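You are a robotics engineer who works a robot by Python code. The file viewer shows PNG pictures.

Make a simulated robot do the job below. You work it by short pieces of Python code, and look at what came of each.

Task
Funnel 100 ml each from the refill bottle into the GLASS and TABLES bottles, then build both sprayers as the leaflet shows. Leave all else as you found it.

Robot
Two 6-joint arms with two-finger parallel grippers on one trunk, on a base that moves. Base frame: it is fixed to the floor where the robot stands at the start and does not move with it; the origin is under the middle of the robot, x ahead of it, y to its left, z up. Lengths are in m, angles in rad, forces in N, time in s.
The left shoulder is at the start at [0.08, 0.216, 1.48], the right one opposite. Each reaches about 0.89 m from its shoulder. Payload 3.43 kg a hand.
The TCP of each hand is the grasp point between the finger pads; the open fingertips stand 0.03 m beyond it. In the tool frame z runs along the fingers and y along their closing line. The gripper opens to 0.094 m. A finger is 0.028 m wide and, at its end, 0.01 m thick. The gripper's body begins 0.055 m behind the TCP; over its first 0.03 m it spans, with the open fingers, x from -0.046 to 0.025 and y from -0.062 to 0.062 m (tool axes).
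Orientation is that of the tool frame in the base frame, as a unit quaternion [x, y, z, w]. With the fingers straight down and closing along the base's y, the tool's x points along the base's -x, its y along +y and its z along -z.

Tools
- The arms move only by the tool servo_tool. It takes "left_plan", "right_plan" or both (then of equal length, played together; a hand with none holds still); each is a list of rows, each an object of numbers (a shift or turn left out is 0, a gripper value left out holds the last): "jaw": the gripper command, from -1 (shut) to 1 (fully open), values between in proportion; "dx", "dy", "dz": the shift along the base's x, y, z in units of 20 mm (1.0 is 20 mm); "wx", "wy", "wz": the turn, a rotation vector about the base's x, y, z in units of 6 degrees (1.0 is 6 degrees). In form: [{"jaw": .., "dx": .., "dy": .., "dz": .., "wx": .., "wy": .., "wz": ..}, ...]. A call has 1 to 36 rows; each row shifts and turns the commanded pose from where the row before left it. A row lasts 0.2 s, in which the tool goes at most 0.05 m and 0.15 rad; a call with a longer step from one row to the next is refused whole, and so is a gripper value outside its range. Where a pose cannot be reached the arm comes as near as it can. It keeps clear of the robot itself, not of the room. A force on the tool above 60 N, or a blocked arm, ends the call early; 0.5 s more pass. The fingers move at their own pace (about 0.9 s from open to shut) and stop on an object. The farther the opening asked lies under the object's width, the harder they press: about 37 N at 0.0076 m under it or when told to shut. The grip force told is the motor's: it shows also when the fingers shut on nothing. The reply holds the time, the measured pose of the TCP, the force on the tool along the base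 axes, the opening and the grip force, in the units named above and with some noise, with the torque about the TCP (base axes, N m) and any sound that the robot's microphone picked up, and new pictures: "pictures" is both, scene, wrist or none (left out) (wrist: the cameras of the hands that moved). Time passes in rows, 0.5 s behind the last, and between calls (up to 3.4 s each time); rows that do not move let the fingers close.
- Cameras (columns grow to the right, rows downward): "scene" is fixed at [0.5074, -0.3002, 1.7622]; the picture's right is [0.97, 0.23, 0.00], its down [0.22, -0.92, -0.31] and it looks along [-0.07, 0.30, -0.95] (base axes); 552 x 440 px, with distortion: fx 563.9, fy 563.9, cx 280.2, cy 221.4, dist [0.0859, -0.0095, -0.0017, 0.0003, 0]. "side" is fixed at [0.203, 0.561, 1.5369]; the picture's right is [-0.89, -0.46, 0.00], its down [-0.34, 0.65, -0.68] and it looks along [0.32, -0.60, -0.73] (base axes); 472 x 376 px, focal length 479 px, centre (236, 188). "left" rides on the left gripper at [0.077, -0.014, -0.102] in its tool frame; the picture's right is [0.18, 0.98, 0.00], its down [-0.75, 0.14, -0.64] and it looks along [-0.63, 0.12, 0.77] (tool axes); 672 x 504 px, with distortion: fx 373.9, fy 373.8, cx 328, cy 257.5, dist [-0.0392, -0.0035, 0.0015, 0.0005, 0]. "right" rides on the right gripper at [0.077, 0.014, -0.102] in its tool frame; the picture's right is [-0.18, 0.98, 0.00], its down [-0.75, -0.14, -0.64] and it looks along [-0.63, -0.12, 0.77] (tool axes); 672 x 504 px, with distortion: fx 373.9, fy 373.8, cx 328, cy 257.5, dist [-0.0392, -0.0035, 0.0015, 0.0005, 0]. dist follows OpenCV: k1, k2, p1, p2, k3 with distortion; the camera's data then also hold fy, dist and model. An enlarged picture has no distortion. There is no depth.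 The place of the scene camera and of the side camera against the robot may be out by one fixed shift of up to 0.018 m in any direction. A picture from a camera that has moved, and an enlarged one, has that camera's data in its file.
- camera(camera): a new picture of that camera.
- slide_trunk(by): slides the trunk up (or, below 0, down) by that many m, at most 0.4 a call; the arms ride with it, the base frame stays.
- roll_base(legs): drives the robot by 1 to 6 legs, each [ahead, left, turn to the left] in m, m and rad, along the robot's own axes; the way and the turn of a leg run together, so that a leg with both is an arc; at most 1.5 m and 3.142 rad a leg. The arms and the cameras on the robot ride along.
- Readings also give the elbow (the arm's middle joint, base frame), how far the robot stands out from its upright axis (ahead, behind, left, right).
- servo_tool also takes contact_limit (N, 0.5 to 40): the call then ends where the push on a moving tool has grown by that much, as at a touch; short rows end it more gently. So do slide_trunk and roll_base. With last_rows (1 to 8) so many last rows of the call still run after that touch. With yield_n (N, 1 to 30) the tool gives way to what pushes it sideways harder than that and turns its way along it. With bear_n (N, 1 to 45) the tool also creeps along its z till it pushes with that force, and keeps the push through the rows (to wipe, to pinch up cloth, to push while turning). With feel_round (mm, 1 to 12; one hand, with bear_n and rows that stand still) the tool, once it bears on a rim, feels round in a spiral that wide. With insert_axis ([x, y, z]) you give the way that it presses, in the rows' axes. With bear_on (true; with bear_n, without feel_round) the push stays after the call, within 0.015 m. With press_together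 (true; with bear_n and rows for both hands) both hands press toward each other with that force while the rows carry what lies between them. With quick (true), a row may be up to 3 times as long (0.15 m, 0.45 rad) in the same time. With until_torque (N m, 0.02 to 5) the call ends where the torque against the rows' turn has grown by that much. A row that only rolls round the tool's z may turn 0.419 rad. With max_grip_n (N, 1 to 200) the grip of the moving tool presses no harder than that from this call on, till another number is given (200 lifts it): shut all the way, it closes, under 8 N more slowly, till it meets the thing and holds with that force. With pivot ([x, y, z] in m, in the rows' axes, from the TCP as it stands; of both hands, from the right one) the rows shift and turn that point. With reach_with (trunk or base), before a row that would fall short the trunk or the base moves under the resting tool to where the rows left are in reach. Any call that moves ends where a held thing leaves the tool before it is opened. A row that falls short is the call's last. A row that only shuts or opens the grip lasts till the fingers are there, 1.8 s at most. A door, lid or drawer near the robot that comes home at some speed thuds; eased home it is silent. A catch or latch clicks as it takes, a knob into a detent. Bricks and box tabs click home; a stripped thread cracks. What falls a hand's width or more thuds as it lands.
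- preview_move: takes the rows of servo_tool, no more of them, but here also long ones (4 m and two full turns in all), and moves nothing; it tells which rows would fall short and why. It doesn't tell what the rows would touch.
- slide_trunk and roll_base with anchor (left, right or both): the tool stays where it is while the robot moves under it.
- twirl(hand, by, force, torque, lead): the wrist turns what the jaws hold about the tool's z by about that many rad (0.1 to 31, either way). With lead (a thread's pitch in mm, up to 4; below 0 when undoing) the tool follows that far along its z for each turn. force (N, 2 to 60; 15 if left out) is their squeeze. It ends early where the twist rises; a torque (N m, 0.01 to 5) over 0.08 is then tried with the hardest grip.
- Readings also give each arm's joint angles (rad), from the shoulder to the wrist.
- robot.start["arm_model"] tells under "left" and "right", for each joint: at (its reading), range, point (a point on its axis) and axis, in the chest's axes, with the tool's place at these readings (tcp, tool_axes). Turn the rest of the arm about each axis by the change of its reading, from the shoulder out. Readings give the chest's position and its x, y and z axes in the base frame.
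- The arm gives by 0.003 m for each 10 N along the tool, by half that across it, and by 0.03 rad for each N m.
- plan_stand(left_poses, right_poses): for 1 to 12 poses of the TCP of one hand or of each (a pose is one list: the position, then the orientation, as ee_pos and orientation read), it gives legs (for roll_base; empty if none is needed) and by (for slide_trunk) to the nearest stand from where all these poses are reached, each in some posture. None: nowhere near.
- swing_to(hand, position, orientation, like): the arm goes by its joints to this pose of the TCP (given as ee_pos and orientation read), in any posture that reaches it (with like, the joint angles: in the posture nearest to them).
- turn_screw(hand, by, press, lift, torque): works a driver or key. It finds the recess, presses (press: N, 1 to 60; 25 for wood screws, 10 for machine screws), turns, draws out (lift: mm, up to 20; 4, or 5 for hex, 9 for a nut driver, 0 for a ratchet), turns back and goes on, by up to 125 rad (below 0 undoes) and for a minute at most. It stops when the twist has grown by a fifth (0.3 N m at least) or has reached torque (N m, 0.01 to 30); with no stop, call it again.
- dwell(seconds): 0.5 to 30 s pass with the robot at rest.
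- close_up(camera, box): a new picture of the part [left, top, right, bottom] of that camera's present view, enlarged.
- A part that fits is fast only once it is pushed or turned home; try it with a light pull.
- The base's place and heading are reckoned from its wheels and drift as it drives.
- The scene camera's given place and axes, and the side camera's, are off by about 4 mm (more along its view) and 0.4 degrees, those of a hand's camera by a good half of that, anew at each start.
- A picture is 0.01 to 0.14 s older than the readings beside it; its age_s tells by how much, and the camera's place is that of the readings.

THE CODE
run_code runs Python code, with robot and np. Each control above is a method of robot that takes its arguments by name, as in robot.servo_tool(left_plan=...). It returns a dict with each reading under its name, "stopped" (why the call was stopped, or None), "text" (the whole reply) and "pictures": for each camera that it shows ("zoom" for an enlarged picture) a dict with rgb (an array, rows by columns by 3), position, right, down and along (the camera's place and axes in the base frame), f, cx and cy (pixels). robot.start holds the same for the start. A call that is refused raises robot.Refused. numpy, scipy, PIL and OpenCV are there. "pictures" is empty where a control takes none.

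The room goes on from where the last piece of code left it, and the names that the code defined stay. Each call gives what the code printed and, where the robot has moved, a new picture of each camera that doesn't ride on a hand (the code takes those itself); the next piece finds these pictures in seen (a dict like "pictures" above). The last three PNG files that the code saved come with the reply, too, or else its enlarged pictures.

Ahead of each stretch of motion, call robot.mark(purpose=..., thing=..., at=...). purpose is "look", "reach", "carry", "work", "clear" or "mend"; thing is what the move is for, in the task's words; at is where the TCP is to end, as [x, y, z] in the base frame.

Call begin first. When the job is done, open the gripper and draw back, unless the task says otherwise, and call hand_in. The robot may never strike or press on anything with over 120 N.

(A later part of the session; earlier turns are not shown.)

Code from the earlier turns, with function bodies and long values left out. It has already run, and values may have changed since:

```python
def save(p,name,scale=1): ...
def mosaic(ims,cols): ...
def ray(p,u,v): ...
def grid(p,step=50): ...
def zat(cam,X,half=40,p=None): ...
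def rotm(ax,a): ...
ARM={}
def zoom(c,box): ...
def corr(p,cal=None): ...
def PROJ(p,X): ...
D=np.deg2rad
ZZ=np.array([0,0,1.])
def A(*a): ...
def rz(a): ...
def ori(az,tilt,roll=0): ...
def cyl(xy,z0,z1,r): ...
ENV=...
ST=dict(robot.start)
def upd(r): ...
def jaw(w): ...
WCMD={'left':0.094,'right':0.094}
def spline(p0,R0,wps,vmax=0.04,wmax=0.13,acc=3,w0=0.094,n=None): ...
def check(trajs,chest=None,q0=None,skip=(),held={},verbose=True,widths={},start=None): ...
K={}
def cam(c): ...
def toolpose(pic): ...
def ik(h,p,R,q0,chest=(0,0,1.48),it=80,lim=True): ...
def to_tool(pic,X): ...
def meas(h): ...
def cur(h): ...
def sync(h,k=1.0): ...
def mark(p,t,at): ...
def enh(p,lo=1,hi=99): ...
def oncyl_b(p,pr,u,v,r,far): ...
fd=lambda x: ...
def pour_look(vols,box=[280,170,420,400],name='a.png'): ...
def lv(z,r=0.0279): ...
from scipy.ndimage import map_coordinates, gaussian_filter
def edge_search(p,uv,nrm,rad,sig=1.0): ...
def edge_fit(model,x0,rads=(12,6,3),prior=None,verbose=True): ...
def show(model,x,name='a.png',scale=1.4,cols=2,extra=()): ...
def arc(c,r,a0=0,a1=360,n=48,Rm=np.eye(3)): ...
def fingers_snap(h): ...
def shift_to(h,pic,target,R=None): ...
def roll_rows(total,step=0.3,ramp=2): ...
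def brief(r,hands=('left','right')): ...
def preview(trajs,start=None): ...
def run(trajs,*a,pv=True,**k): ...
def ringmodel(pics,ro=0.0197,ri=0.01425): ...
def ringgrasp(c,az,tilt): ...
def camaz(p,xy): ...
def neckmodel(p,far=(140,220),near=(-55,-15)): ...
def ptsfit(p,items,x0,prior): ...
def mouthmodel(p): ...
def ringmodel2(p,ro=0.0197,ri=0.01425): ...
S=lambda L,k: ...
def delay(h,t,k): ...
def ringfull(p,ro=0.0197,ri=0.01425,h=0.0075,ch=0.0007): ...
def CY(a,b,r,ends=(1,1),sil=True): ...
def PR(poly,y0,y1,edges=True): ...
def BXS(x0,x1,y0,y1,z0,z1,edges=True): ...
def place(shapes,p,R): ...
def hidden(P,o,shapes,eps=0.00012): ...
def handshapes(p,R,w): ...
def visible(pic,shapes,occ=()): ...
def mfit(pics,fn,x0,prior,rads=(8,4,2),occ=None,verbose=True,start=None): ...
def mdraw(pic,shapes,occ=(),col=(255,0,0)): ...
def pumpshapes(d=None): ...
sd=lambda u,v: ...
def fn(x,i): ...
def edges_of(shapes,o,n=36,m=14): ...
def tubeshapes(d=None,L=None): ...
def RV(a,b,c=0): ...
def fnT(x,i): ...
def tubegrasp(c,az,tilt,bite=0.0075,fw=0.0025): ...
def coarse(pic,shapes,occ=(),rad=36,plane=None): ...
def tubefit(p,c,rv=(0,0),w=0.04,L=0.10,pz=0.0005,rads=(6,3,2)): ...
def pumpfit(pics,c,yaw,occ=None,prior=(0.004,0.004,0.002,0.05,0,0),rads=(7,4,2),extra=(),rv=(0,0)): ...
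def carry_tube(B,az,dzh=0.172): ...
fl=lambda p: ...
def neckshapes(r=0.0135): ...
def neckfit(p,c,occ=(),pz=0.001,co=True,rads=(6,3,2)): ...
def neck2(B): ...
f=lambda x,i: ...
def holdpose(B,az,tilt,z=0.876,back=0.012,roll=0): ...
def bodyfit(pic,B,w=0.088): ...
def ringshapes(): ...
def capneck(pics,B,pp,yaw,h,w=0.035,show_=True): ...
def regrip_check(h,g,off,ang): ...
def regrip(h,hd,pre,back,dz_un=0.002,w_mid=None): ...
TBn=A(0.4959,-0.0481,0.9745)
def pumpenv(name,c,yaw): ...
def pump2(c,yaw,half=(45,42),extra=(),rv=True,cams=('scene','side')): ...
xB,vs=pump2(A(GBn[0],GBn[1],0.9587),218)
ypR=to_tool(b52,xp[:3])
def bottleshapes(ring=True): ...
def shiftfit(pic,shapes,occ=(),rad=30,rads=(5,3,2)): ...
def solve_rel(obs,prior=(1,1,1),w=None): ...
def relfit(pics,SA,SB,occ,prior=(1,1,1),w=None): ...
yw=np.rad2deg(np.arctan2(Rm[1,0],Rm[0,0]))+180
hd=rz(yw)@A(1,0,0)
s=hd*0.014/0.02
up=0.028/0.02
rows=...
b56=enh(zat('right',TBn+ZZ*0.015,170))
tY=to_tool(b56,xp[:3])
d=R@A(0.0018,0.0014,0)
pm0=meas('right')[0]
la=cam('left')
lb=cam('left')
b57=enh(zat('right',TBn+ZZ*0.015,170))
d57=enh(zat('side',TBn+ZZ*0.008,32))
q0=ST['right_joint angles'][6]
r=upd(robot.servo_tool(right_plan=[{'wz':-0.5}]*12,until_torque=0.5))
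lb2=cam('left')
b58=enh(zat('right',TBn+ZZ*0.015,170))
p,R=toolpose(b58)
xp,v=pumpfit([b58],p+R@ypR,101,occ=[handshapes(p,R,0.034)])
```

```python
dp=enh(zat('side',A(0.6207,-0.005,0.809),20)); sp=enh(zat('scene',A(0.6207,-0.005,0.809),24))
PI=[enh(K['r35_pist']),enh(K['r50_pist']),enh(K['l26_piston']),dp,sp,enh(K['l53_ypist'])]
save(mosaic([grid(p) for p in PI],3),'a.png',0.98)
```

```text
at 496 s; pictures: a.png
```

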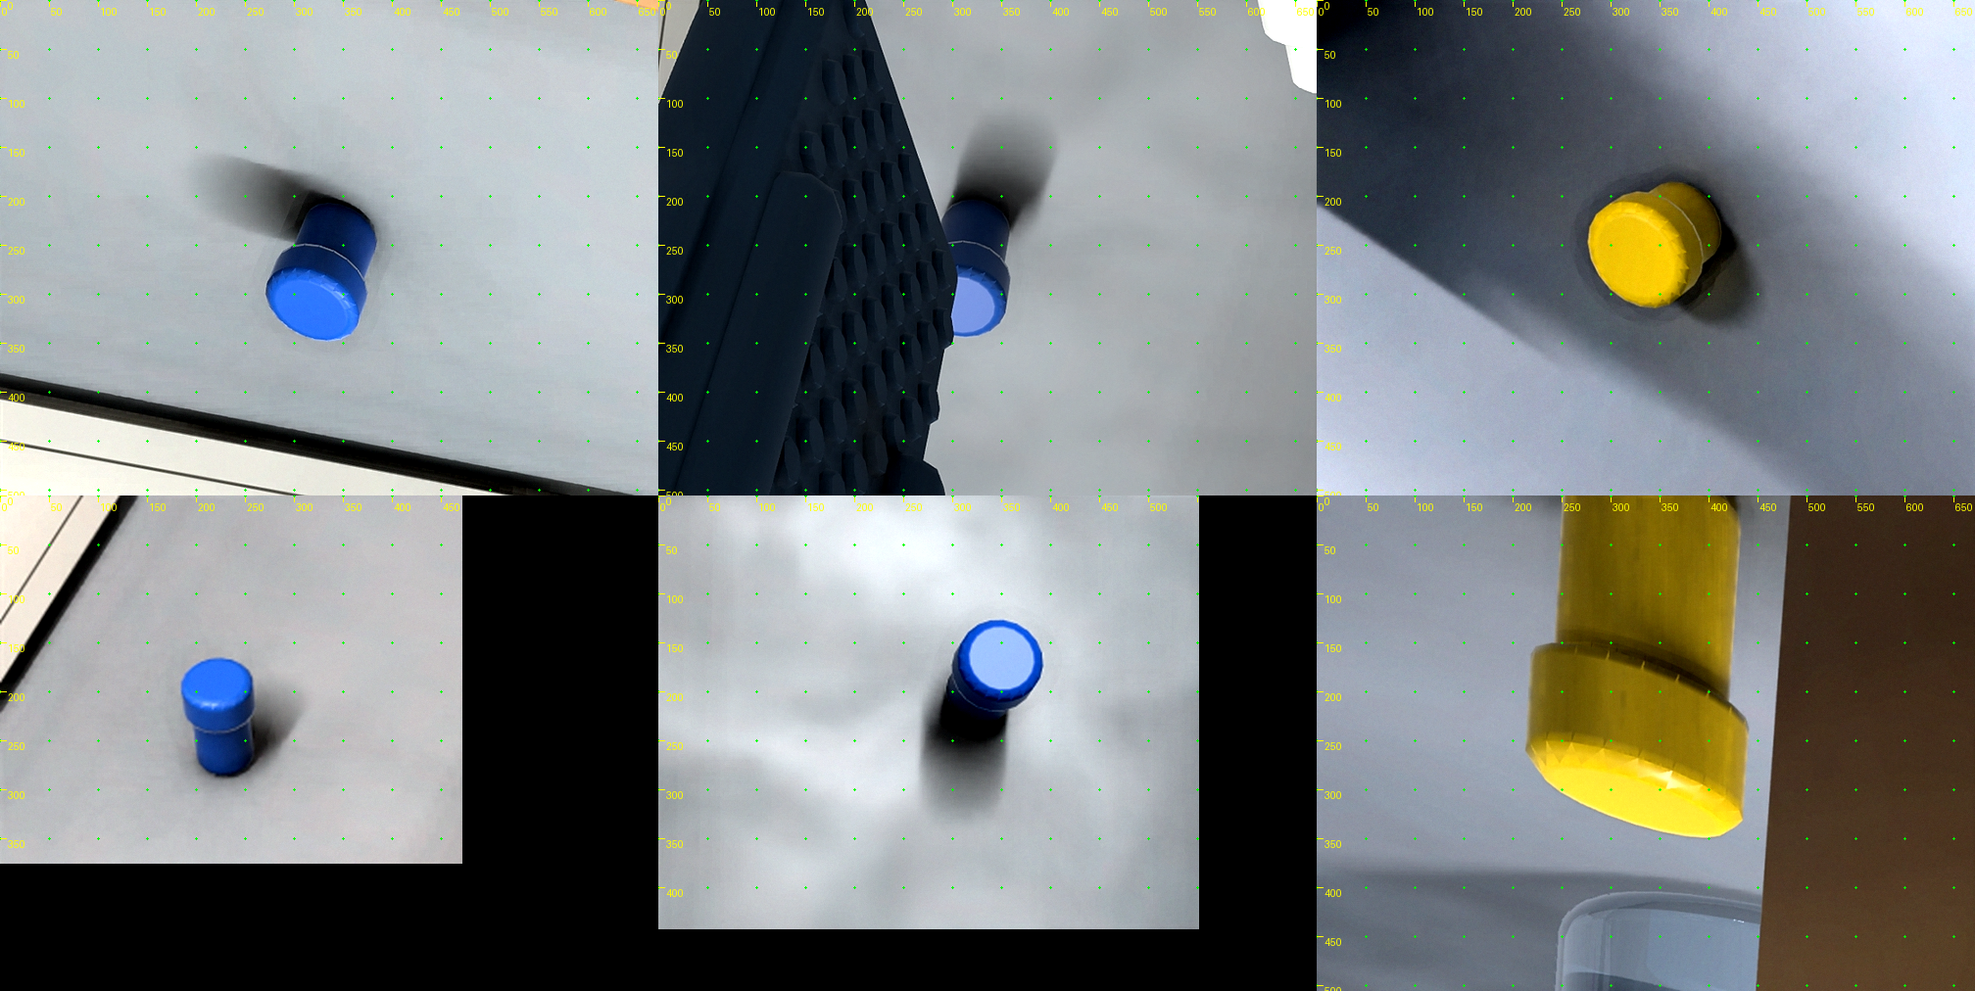

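```python
SD=dict(rs=0.005,rh=0.0062,z1=0.0135,z2=0.020)
def pistonshapes(d=None):
    g=type('g',(),d or SD)
    return [CY((0,0,0.0004),(0,0,g.z1),g.rs,ends=(1,0)),CY((0,0,g.z1),(0,0,g.z2-0.0008),g.rh,ends=(1,0)),dict(CY((0,0,g.z2-0.0008),(0,0,g.z2-0.0004),g.rh-0.0003,ends=(0,1),sil=False))]
pics=[PI[0],PI[3],PI[4],PI[2],PI[5]]
def fn(x,i):
    d=dict(zip(('rs','rh','z1','z2'),x[:4])); c=A(*x[4:6],0.8) if i<3 else A(*x[6:8],0.8)
    return place(pistonshapes(d),c+x[8+3*i:11+3*i],np.eye(3))
x0=np.r_[0.005,0.0062,0.0135,0.020,0.6215,-0.005,0.4775,-0.1585,np.zeros(15)]; st=x0.copy()
for i,p in enumerate(pics): st[8+3*i:11+3*i]=coarse(p,fn(x0,i),rad=60)
x=mfit(pics,fn,x0,np.r_[[0.002]*4,[0.004]*4,[0.0012]*3,[0.0006]*6,[0.0012]*6],rads=(12,8,5,3,2),start=st)
print(np.round(x[:8],4),np.round(x[8:].reshape(-1,3)*1000,1))
save(mosaic([mdraw(p,fn(x,i))['rgb'] for i,p in enumerate(pics)],3),'a.png',0.98)
```

```text
mfit median px 0.47 n 413
[ 0.0051  0.0064  0.0134  0.0201  0.6205 -0.0046  0.4761 -0.1579] [[ 0.1 -0.2 -0.3]
 [-0.1  0.2 -0.3]
 [ 0.1 -0.2 -0. ]
 [-0.4  1.6  1.5]
 [ 0.2 -1.5  1.1]]
at 496 s; pictures: a.png
```

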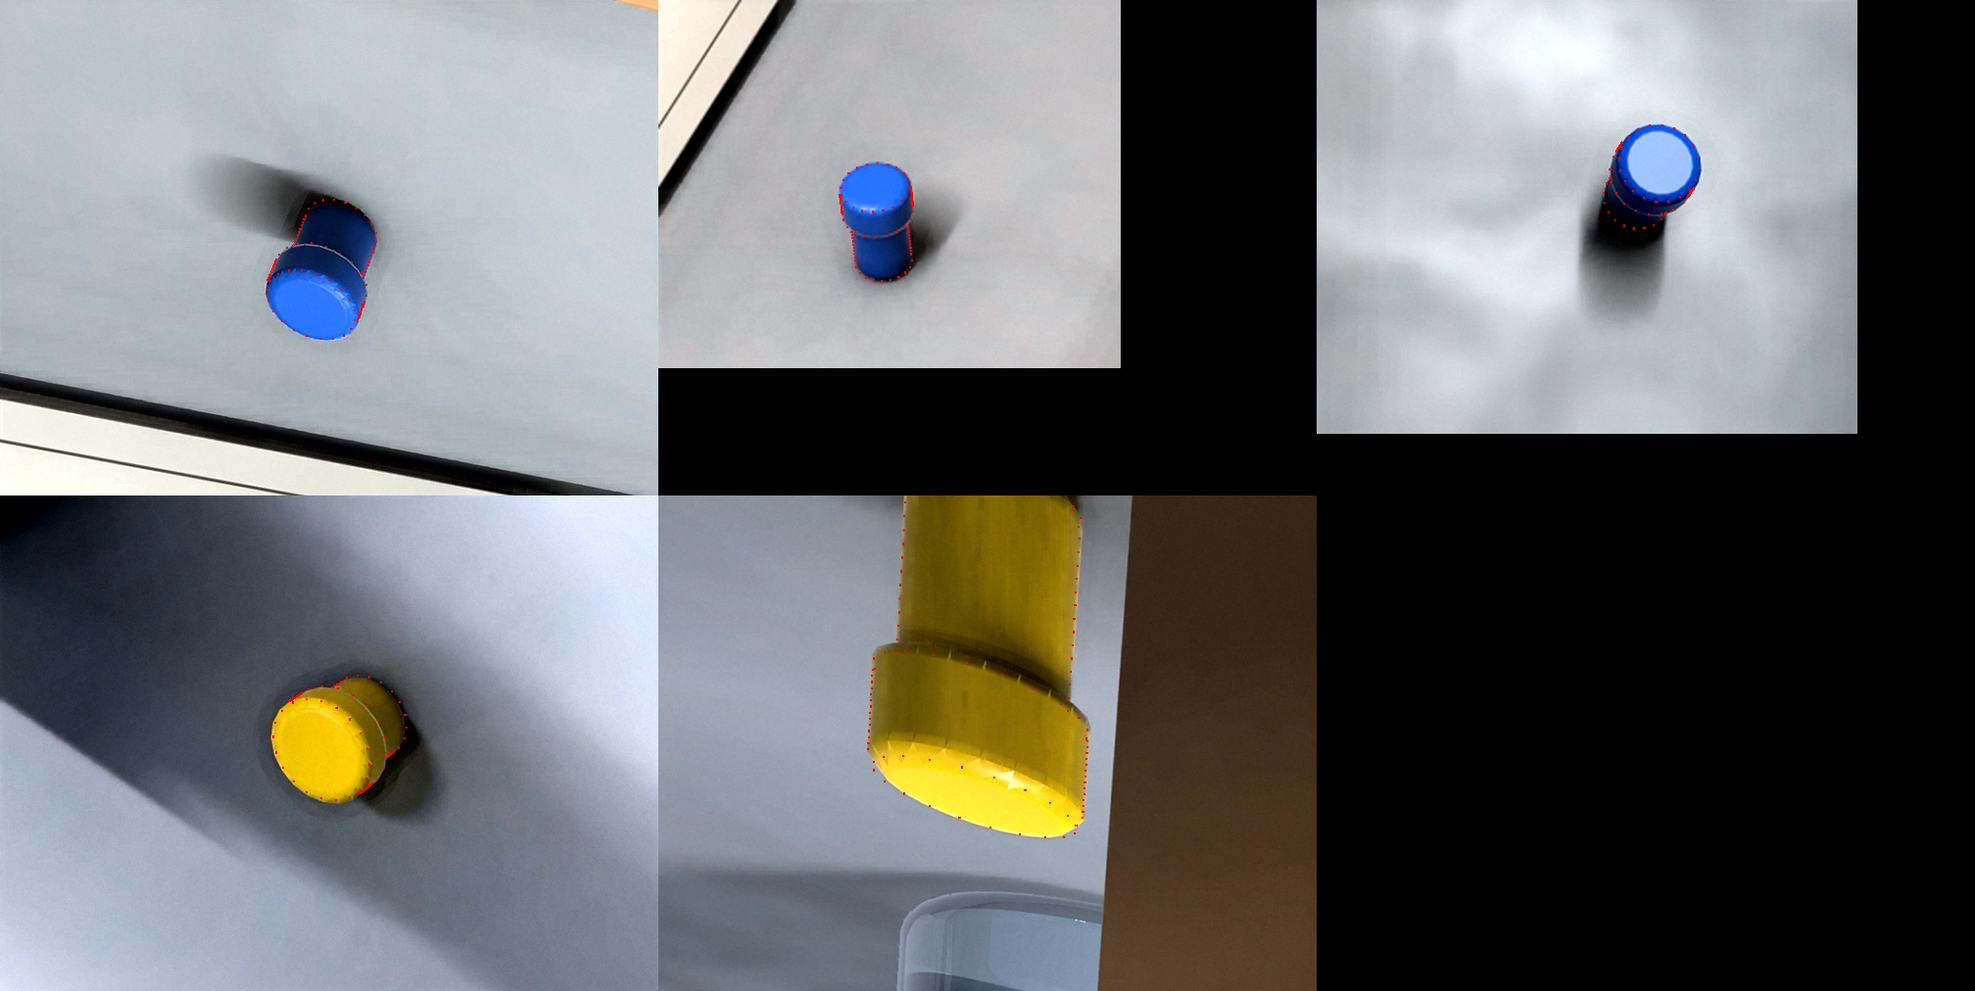

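```python
SD=dict(rs=0.0051,rh=0.0064,z1=0.0133,z2=0.020); BPI=A(0.6205,-0.0046,0.80); YPI=A(0.4765,-0.158,0.80)
_,lc,lh,lR=ENV['leaflet']; print(lc,lR)
nrm=lR[:,0]; ex=-lR[:,1]*np.sign(lR[1,1]); ey=-lR[:,2]*np.sign(lR[2,2])
def rect(p,uv,size,res):
    o,d=ray(corr(p),*uv); c=o+d*((lc-o)@nrm)/(d@nrm)
    a=(np.arange(size[0])-size[0]/2)*res; b=(np.arange(size[1])-size[1]/2)*res
    X=c+a[None,:,None]*ex+b[:,None,None]*ey; q=PROJ(p,X.reshape(-1,3)).reshape(size[1],size[0],2)
    im=np.stack([map_coordinates(p['rgb'][...,k].astype(float),[q[...,1],q[...,0]],order=3,cval=0) for k in range(3)],-1)
    return enh({'rgb':np.clip(im,0,255).astype(np.uint8)},0.2,99.5)
L7=rect(K['lf_s7b'],(330,245),(950,900),0.000075); L8=rect(K['lf_s8b'],(355,200),(950,900),0.000075); L9=rect(K['lf_s9'],(260,180),(950,900),0.000075)
save(mosaic([grid(L7),grid(L8)],2),'a.png',1.04); save(grid(L9),'b.png',1.3)
```

```text
[0.7209 0.1278 0.9353] [[ 0.8665 -0.1435  0.4782]
 [ 0.1256  0.9897  0.0693]
 [-0.4832  0.      0.8755]]
at 496 s; pictures: a.png, b.png
```

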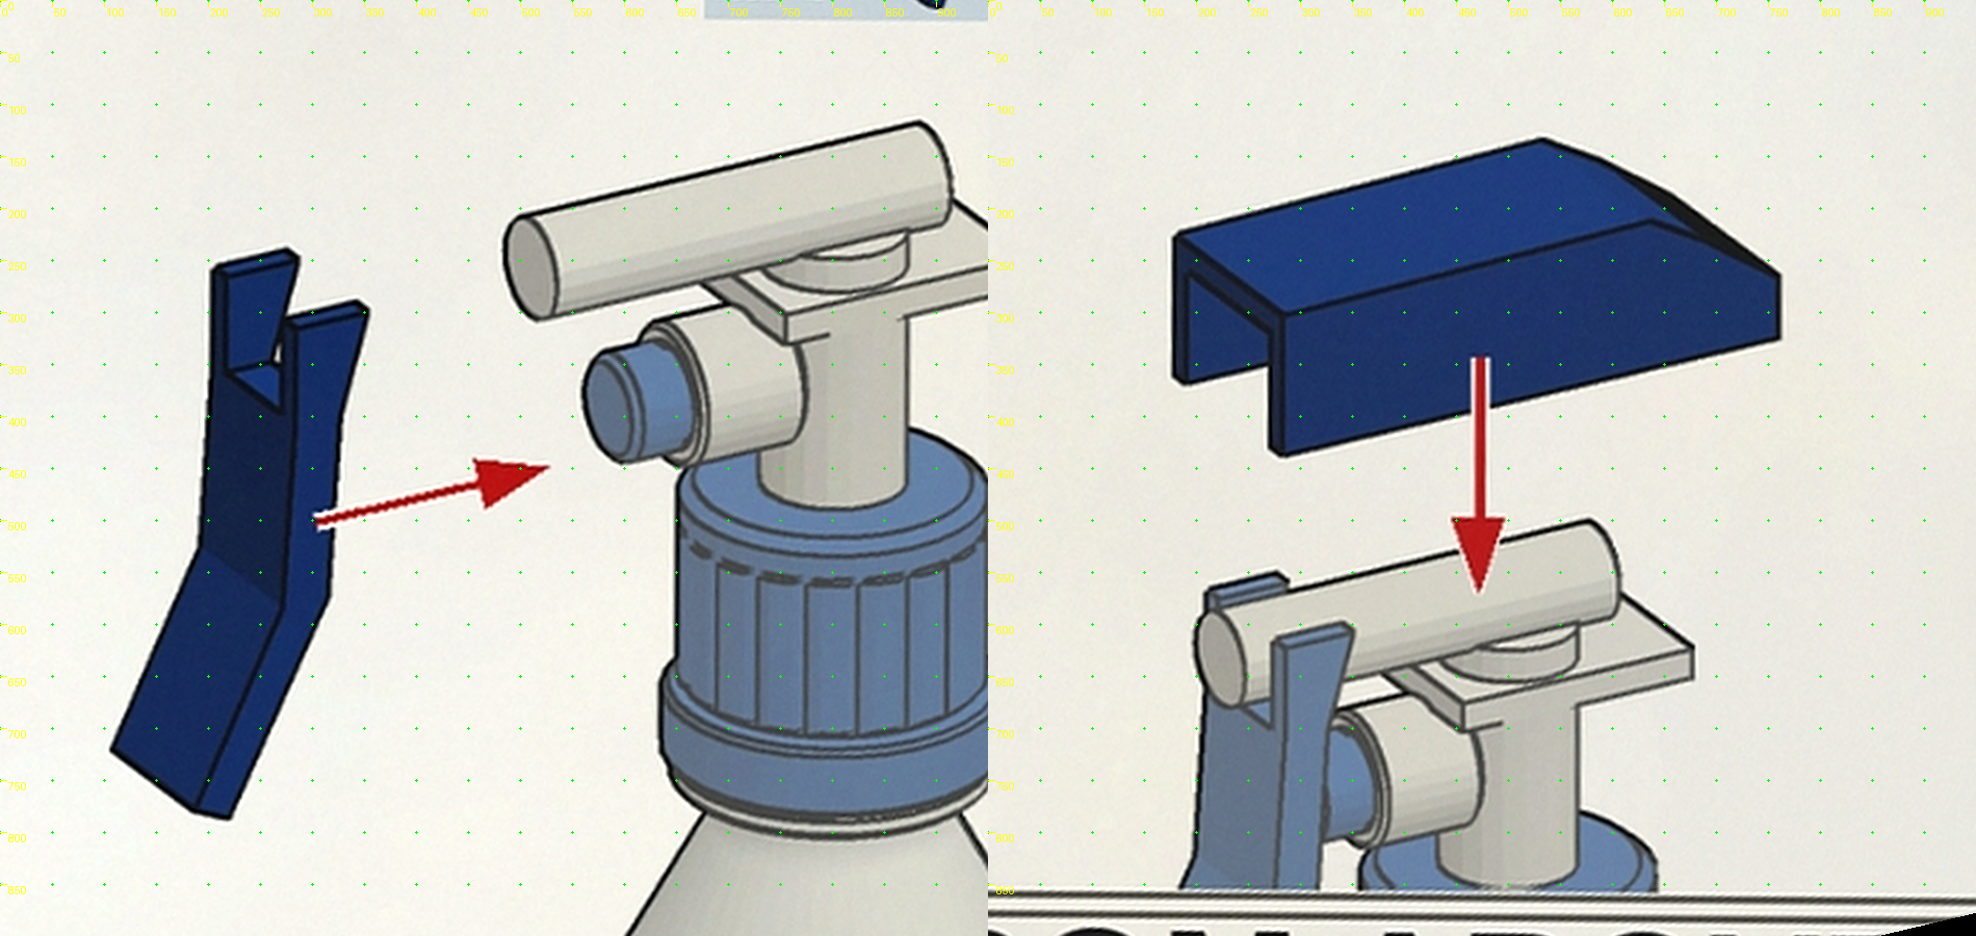

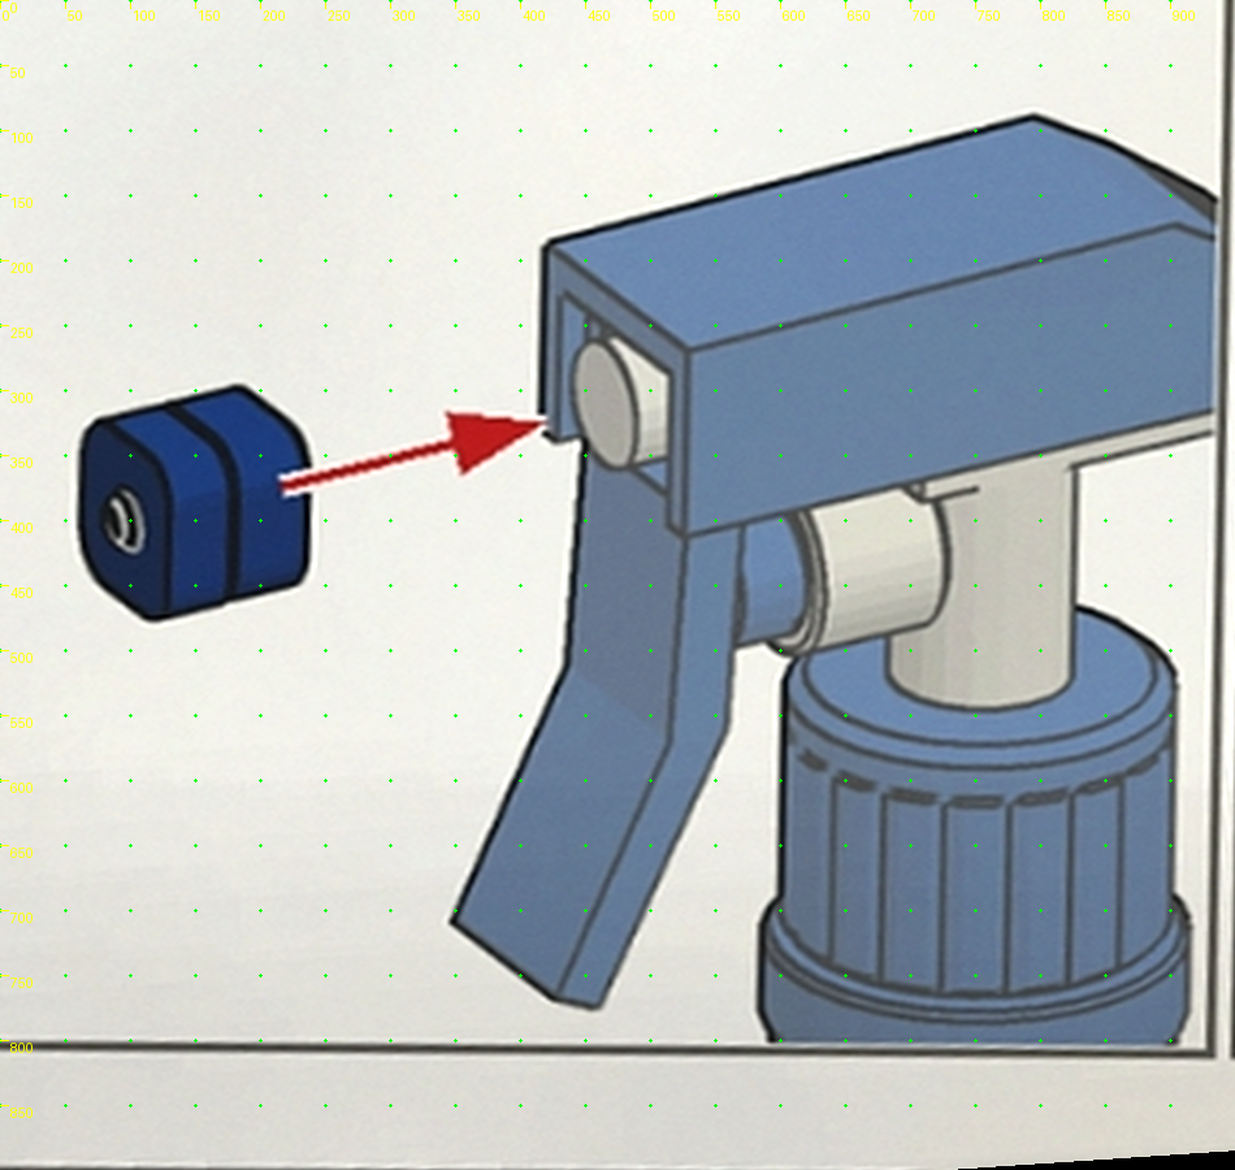

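```python
import inspect
save(L7,'L7.png'); save(L8,'L8.png'); save(L9,'L9.png')
print(L7['rgb'].shape)
```

```text
(900, 950, 3)
at 496 s; pictures: L7.png, L8.png, L9.png
```

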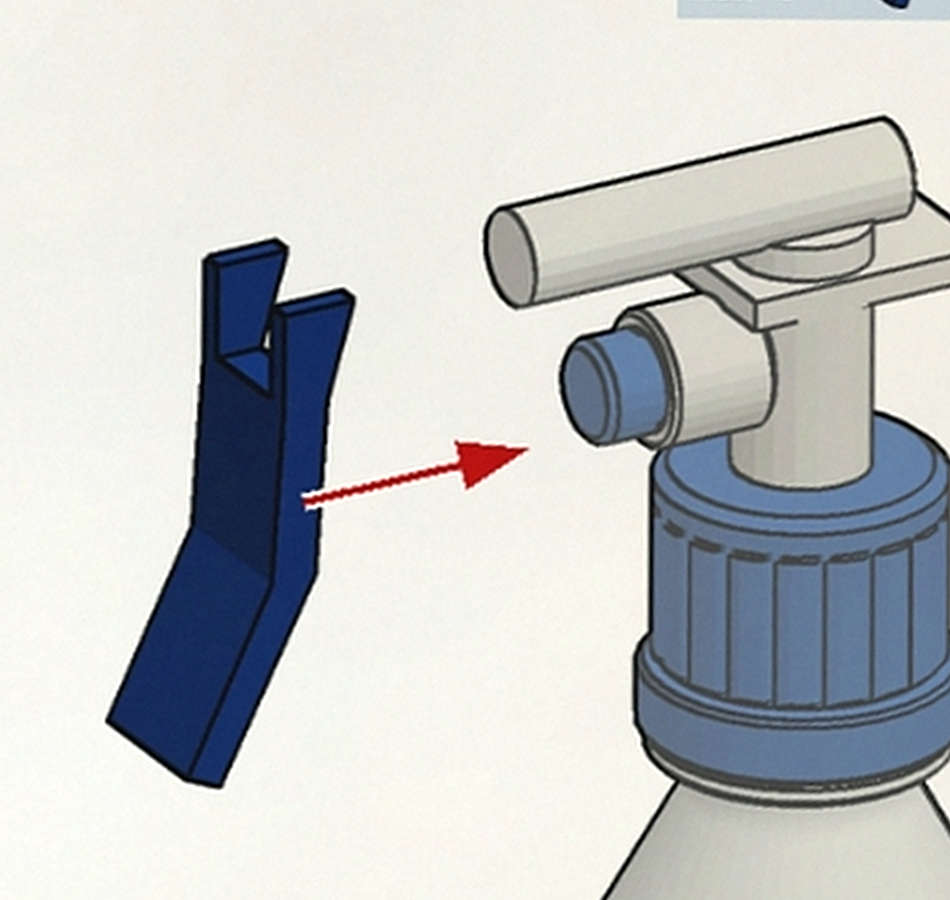

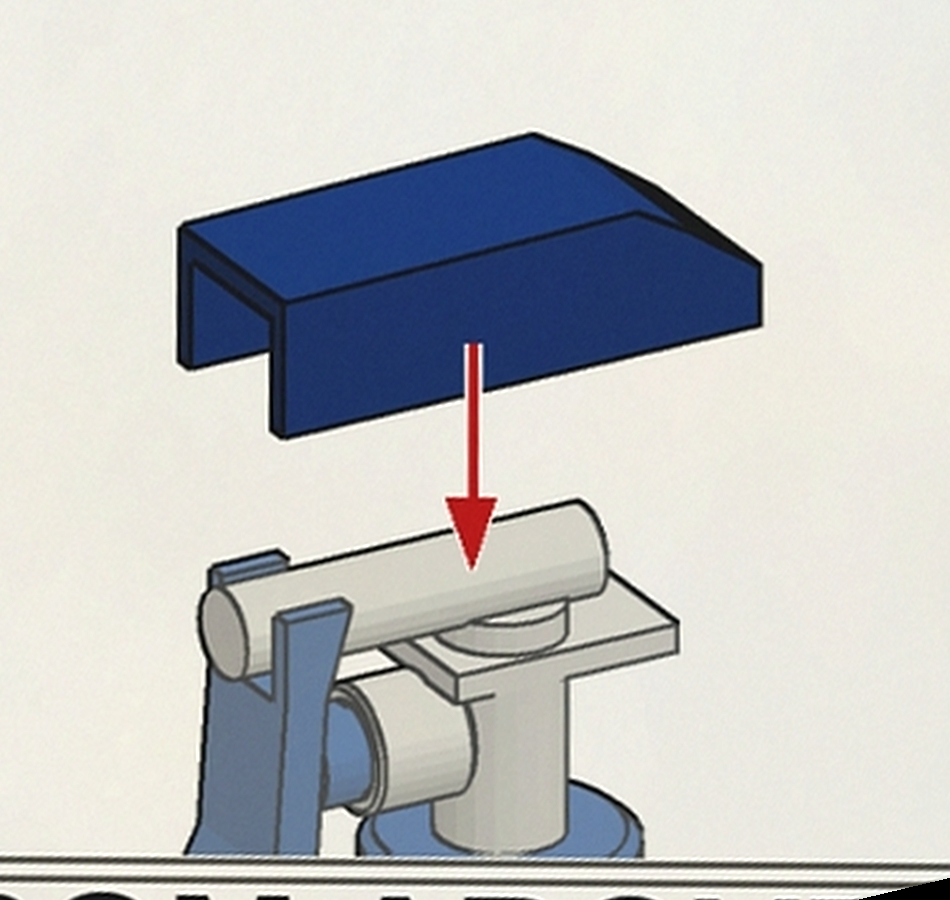

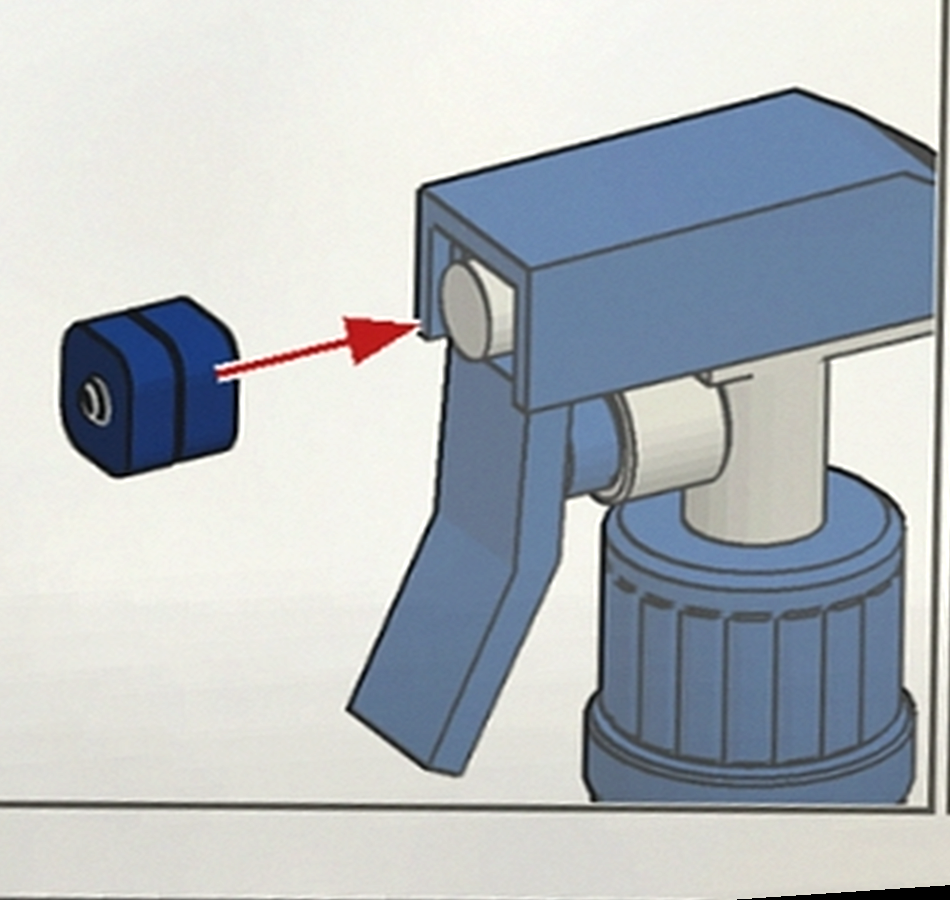

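```python
save(mosaic([fl(K['lf_s6']),fl(K['lf_s7']),fl(K['lf_s8']),fl(K['lf_s9'])],2),'a.png')
save(mosaic([fl(K['lf_s10']),fl(K['lf_fin']),fl(K['lf_top']),fl(K['lf_s6b'])],2),'b.png')
```

```text
at 496 s; pictures: a.png, b.png
```

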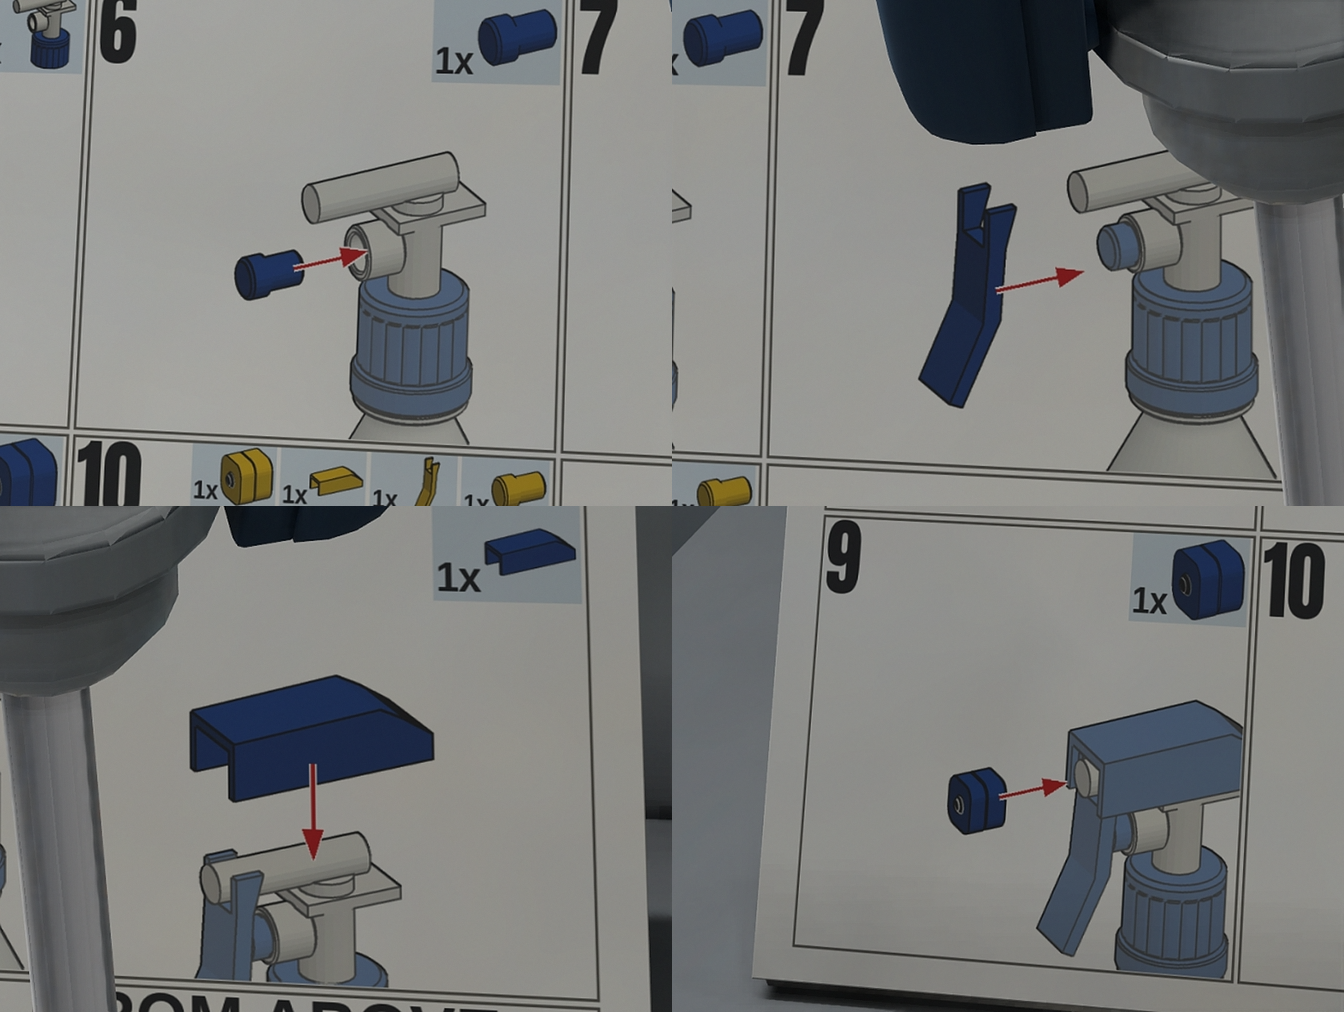

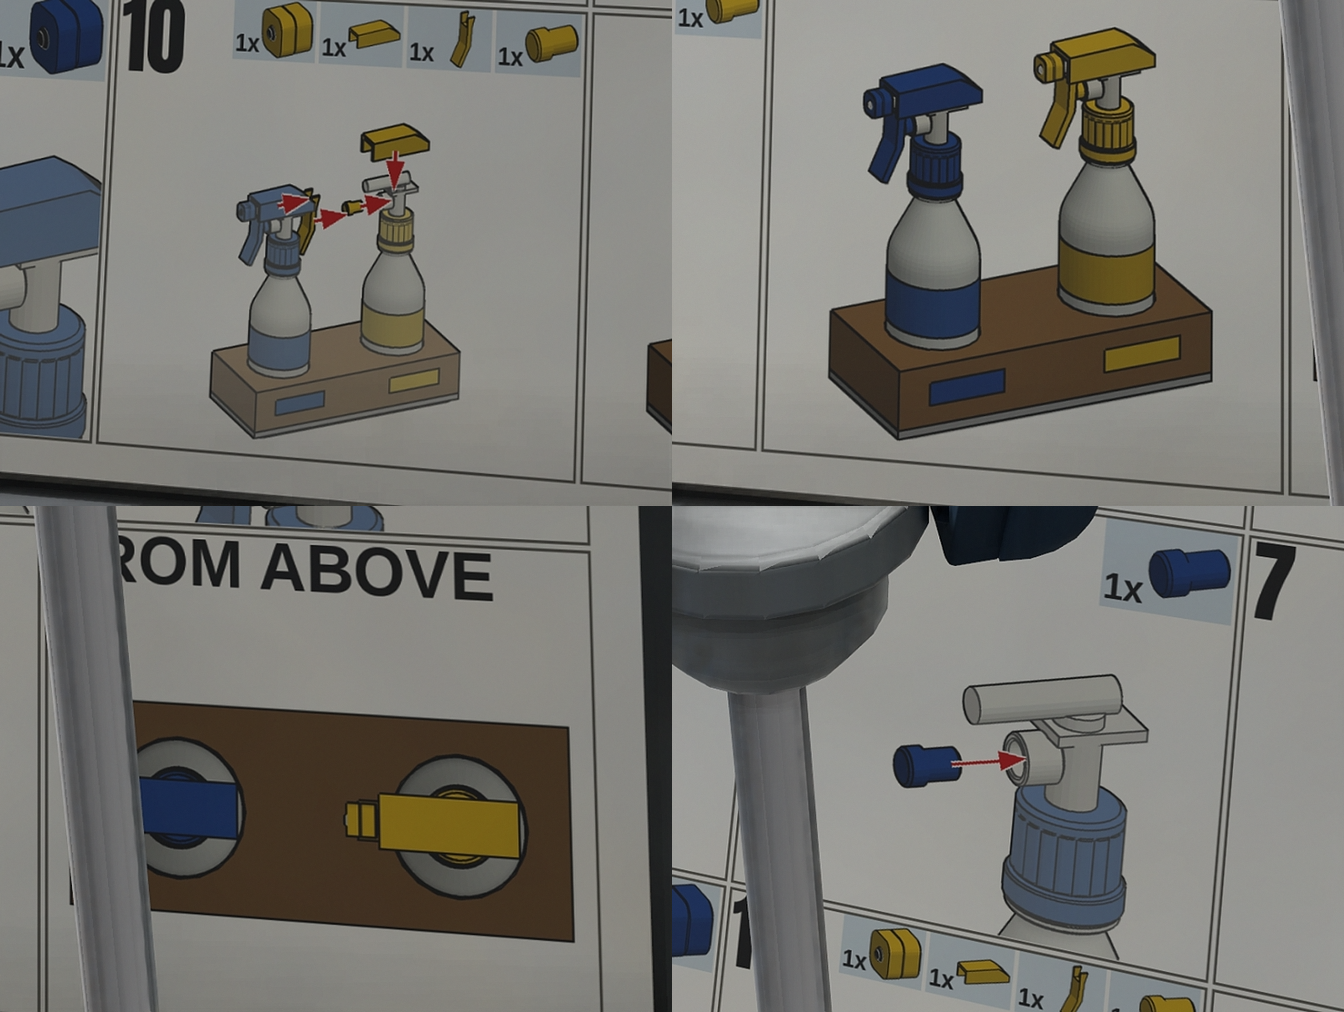

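```python
cB=np.array(xB[:3]); hB=220.85; cY=A(0.496,-0.048,0.9588); hY=200.
def PF(c,h,x,y,z): return np.array(c)+rz(h)@A(x,y,z)
qL=np.array(ST['left_joint angles']); qR=np.array(ST['right_joint angles'])
def tryik(h,p,R,cz,q0=None,base=(0,0)):
    ch=A(base[0],base[1],cz)
    q,e=ik(h,p,R,q0 if q0 is not None else (qR if h=='right' else qR*A(1,-1,-1,1,-1,1,-1)),ch)
    return round(e,4),np.round(q,2)
print(ARM['right']['rng'].T)
for cz in (1.42,1.45,1.47,1.496,1.509):
    print(cz,'Lhold G',tryik('left',PF(cB,hB,-0.004,0,0.067),ori(hB-180,0),cz),'| entry',tryik('left',PF(cB,hB,0.06,0,0.067),ori(hB-180,0),cz)[1][5],'| T',tryik('left',PF(cY,hY,-0.004,0,0.067),ori(hY-180,0),cz)[1][5],'| Lhold cap',tryik('left',PF(cB,hB,0,0,0.034),ori(hB-180,0),cz)[1][5])
for cz in (1.38,1.40,1.42,1.45,1.47,1.496):
    for tl in (0,10,15,20,30):
        print(cz,tl,'pick',tryik('right',A(0.6205,-0.0046,0.8147)-0.03*ori(21,tl)[:,2],ori(21,tl),cz))
for cz in (1.40,1.45,1.496):
    for tl in (90,75,105):
        R=ori(hB-180,tl); print(cz,tl,'ins',tryik('right',PF(cB,hB,0.024,0,0.039)-0.03*R[:,2],R,cz,A(0.3,0,0,1.5,0,0.5,0)))
```

```text
[[-1.8675 -1.1519  0.      0.25   -2.8623 -2.0071 -3.002 ]
 [ 1.8675  2.1642  0.      2.5656  2.8623  2.0071  3.002 ]]
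1.42 Lhold G (0.0395, array([-0.3 ,  0.23,  0.  ,  1.87,  0.  , -2.01,  1.01])) | entry -2.01 | T -2.01 | Lhold cap -2.01
1.45 Lhold G (0.0205, array([-0.3 ,  0.23,  0.  ,  1.83,  0.  , -2.01,  1.01])) | entry -2.01 | T -1.98 | Lhold cap -1.99
1.47 Lhold G (0.0042, array([-0.3 ,  0.22,  0.  ,  1.8 ,  0.  , -2.01,  1.01])) | entry -2.01 | T -1.92 | Lhold cap -1.93
1.496 Lhold G (0.0, array([-0.3 ,  0.21,  0.  ,  1.74,  0.  , -1.95,  1.01])) | entry -1.97 | T -1.85 | Lhold cap -1.85
1.509 Lhold G (0.0, array([-0.3 ,  0.2 ,  0.  ,  1.71,  0.  , -1.91,  1.01])) | entry -1.93 | T -1.81 | Lhold cap -1.81
1.38 0 pick (0.0, array([-0.37,  0.75,  0.  ,  0.65,  0.  , -1.4 ,  0.01]))
1.38 10 pick (0.0, array([-0.37,  0.56,  0.  ,  0.98, -0.  , -1.37,  0.01]))
1.38 15 pick (0.0, array([-0.37,  0.49,  0.  ,  1.09, -0.  , -1.31,  0.01]))
1.38 20 pick (0.0, array([-0.37,  0.42,  0.  ,  1.18, -0.  , -1.25,  0.01]))
1.38 30 pick (0.0, array([-0.37,  0.31,  0.  ,  1.29, -0.  , -1.08,  0.01]))
1.4 0 pick (0.0, array([-0.37,  0.8 ,  0.  ,  0.48,  0.  , -1.28,  0.01]))
1.4 10 pick (0.0, array([-0.37,  0.57,  0.  ,  0.89, -0.  , -1.29,  0.01]))
1.4 15 pick (0.0, array([-0.37,  0.5 ,  0.  ,  1.01, -0.  , -1.24,  0.01]))
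1.4 20 pick (0.0, array([-0.37,  0.43,  0.  ,  1.1 , -0.  , -1.18,  0.01]))
1.4 30 pick (0.0, array([-0.37,  0.31,  0.  ,  1.22, -0.  , -1.01,  0.01]))
1.42 0 pick (0.0041, array([-0.37,  0.88,  0.  ,  0.25,  0.  , -1.13,  0.01]))
1.42 10 pick (0.0, array([-0.37,  0.6 ,  0.  ,  0.79, -0.  , -1.21,  0.01]))
1.42 15 pick (0.0, array([-0.37,  0.51,  0.  ,  0.92, -0.  , -1.17,  0.01]))
1.42 20 pick (0.0, array([-0.37,  0.44,  0.  ,  1.01, -0.  , -1.11,  0.01]))
1.42 30 pick (0.0, array([-0.37,  0.33,  0.  ,  1.14, -0.  , -0.94,  0.01]))
1.45 0 pick (0.0187, array([-0.37,  0.84,  0.  ,  0.25,  0.  , -1.06,  0.01]))
1.45 10 pick (0.0, array([-0.37,  0.67,  0.  ,  0.56, -0.  , -1.05,  0.01]))
1.45 15 pick (0.0, array([-0.37,  0.56,  0.  ,  0.74, -0.  , -1.04,  0.01]))
1.45 20 pick (0.0, array([-0.37,  0.48,  0.  ,  0.86, -0.  , -0.99,  0.01]))
1.45 30 pick (0.0, array([-0.37,  0.36,  0.  ,  1.  , -0.  , -0.83,  0.01]))
1.47 0 pick (0.0289, array([-0.37,  0.82,  0.  ,  0.25,  0.  , -1.02,  0.01]))
1.47 10 pick (0.0022, array([-0.37,  0.79,  0.  ,  0.25, -0.  , -0.86,  0.01]))
1.47 15 pick (0.0, array([-0.37,  0.62,  0.  ,  0.57, -0.  , -0.92,  0.01]))
1.47 20 pick (0.0, array([-0.37,  0.52,  0.  ,  0.72, -0.  , -0.89,  0.01]))
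1.47 30 pick (0.0, array([-0.37,  0.39,  0.  ,  0.88, -0.  , -0.74,  0.01]))
1.496 0 pick (0.0429, array([-0.37,  0.79,  0.  ,  0.25, -0.  , -0.97,  0.01]))
1.496 10 pick (0.0173, array([-0.37,  0.75,  0.  ,  0.25, -0.  , -0.81,  0.01]))
1.496 15 pick (0.0061, array([-0.37,  0.73,  0.  ,  0.25, -0.  , -0.71,  0.01]))
1.496 20 pick (0.0, array([-0.37,  0.62,  0.  ,  0.44, -0.  , -0.71,  0.01]))
1.496 30 pick (0.0, array([-0.37,  0.45,  0.  ,  0.69, -0.01, -0.61,  0.01]))
1.4 90 ins (0.0, array([-0.59, -0.31,  0.  ,  1.85, -1.35,  0.12,  1.35]))
1.4 75 ins (0.0007, array([-0.59, -0.29,  0.  ,  2.03, -2.86,  0.44,  2.86]))
1.4 105 ins (0.0, array([-0.6 , -0.25,  0.  ,  1.61, -0.24,  0.49,  0.25]))
1.45 90 ins (0.0, array([-0.59, -0.28,  0.  ,  1.67, -0.59,  0.22,  0.58]))
1.45 75 ins (0.0, array([-0.6 , -0.29,  0.  ,  1.87, -2.74,  0.3 ,  2.73]))
1.45 105 ins (0.0, array([-0.6 , -0.19,  0.  ,  1.39, -0.19,  0.65,  0.18]))
1.496 90 ins (0.0, array([-0.59, -0.23,  0.  ,  1.47, -0.36,  0.35,  0.34]))
1.496 75 ins (0.0, array([-0.6 , -0.27,  0.  ,  1.71, -2.43,  0.17,  2.41]))
1.496 105 ins (0.0, array([-0.6 , -0.11,  0.  ,  1.14, -0.16,  0.81,  0.14]))
at 496 s; pictures: none, as the robot has not moved
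```

```python
pR,RR=cur('right'); pL,RL=cur('left')
print(pR,pL,WCMD)
def tilted(R,az,t): return rotm(rz(az)@A(0,-1,0),D(t))@R
print(np.round(tilted(ori(0,0),0,20)-ori(0,20),6).any())
RholdB=ori(hB-180,0)
# left: open, back out, go to waiting pose
tL0=[(pL,RL,0.088)]*3
tL1=spline(pL,RL,[(pL-0.075*RL[:,2],RL,0.088),(pL-0.135*RL[:,2]+A(-0.01,0.02,0.01),ori(-30,55),0.07),(A(0.34,0.17,1.04),tilted(ori(10,0),-15,38),0.05),(A(0.40,0.22,1.085),tilted(RholdB,-10,22),0.05)],w0=0.088)
tL=tL0+tL1
turn=102
tR1=[(pR,rz(turn*s)@RR,WCMD['right']) for s in (lambda v:np.cumsum(v)/v.sum())(np.array([.3,.65,1,1,1,1,1,1,.65,.3]))]
tR=[(pR,RR,WCMD['right'])]*4+tR1
print(len(tL),len(tR))
ENV.pop('bpiston'); ENV['bpiston']=cyl(BPI[:2],0.7995,0.8195,0.0064)
q,st=check({'left':tL,'right':tR},skip=('Tbody',),widths={'right':0.035})
print(preview({'left':tL,'right':tR}))
```

```text
[ 0.496  -0.0482  0.9938] [ 0.4812 -0.0377  0.8914] {'left': 0.0, 'right': 0.0}
False
19 14
rows 19 {'left': {'err': 0.0, 'dq': 0.16, 'marg': 0.14, 'err_i': 18, 'dq_i': 5, 'j': (3, 14)}, 'right': {'err': 0.0, 'dq': 0.23, 'marg': 0.18, 'err_i': 18, 'j': (5, 9), 'dq_i': 6}} armarm (0.0195, 'rightfinger', 'leftmotor', 0)
  near: [('r', 'Tneck', 0.0023, 'finger', 8), ('r', 'Tfl', 0.0057, 'finger', 0), ('l', 'Gbody', 0.0132, 'finger', 5), ('l', 'rack', 0.0157, 'finger', 0), ('l', 'Tsh', 0.0168, 'finger', 0), ('l', 'Gsh', 0.0202, 'finger', 5), ('l', 'Gfl', 0.0256, 'finger', 5)]
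  q: {'left': array([ 0.08, -0.22,  0.  ,  2.36,  0.09, -1.77,  0.67]), 'right': array([-0.38,  0.27,  0.  ,  1.54, -0.  , -1.82, -0.17])}
every row is in reach
at 500 s; pictures: scene, side
```

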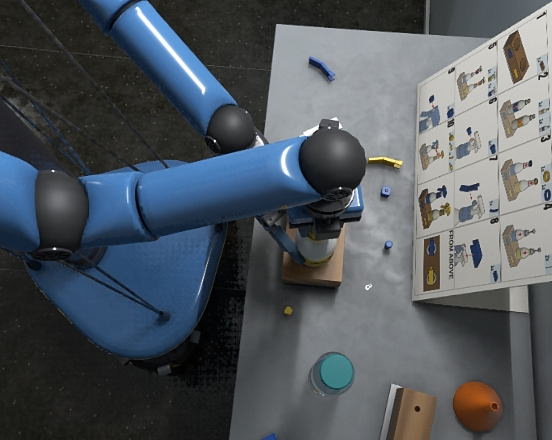

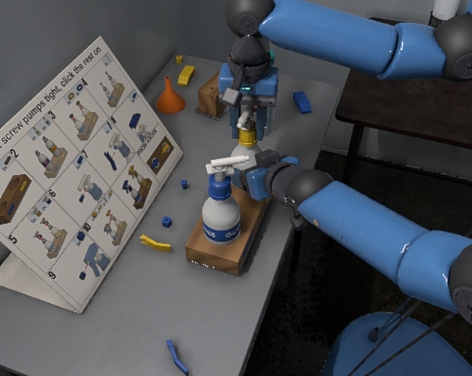

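```python
z1=zoom('side',[0,30,130,150]); z2=zoom('scene',[470,0,552,120]); z3=zoom('scene',[470,100,552,220])
save(mosaic([K['l0_leaf'],K['l0_leaf2'],K['lf_s3b'] if False else fl(K['lf_s3b']),fl(K['lf_s4b'])],2),'a.png'); save(z1,'b.png',2)
```

```text
Traceback (most recent call last):
  File "code179", line 2, in <module>
    save(mosaic([K['l0_leaf'],K['l0_leaf2'],K['lf_s3b'] if False else fl(K['lf_s3b']),fl(K['lf_s4b'])],2),'a.png'); save(z1,'b.png',2)
         ~~~~~~^^^^^^^^^^^^^^^^^^^^^^^^^^^^^^^^^^^^^^^^^^^^^^^^^^^^^^^^^^^^^^^^^^^^^^^^^^^^^^^^^^^^^^^^^^
  File "code2", line 5, in mosaic
    h=max(i.shape[0] for i in ims); w=max(i.shape[1] for i in ims)
  File "code2", line 5, in <genexpr>
    h=max(i.shape[0] for i in ims); w=max(i.shape[1] for i in ims)
          ^^^^^^^
AttributeError: 'dict' object has no attribute 'shape'
at 503 s; pictures: 845_zoom.png, 846_zoom.png, 847_zoom.png
```

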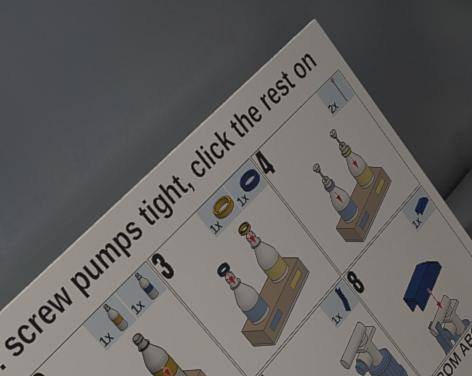

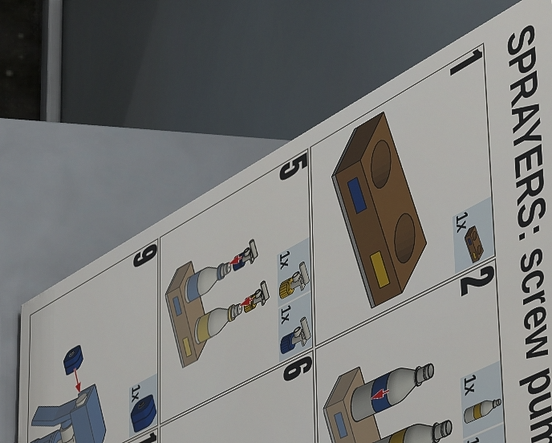

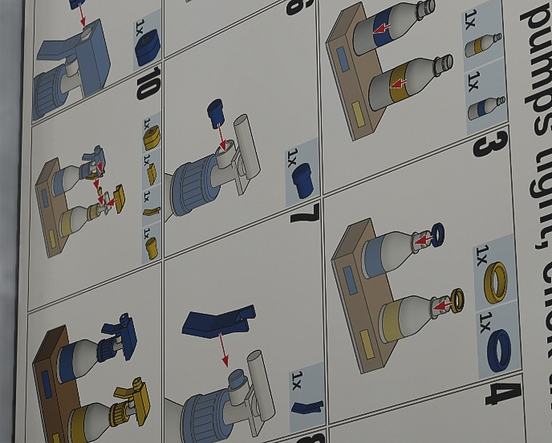

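```python
v=np.array([.35,.7]+[1]*11+[.7,.35]); s=np.cumsum(v)/v.sum()
tR=[(pR,RR,0.0)]*3+[(pR,RR@rz(-turn*k),0.0) for k in s]
print(len(tR),len(tL),np.round(RR[:,2],4))
mark('work','TABLES bottle with its yellow pump',pR)
r=run({'left':tL,'right':tR})
```

```text
18 19 [-0.0026  0.0067 -1.    ]
t=508.3 stopped=None chest=1.496
 left p=[0.4002, 0.2195, 1.0852] q=[ 0.08 -0.22  0.    2.36  0.1  -1.76  0.67] w=0.0503 g=0.1 F=[-0.6, 0.8, 0.3] T=[0.02, -0.02, -0.01]
 right p=[0.4958, -0.0485, 0.9936] q=[-0.38  0.27  0.    1.55  0.   -1.82 -0.18] w=0.0339 g=37.0 F=[-0.4, -0.4, 1.3] T=[-0.08, 0.07, 0.02]
  off(mm,deg) left [ 0.2 -0.5  0.2] [-0.45 -0.13 -0.26]
  off(mm,deg) right [-0.2 -0.3 -0.2] [-0.38 -0.15  0.87]
at 508 s; pictures: scene, side
```

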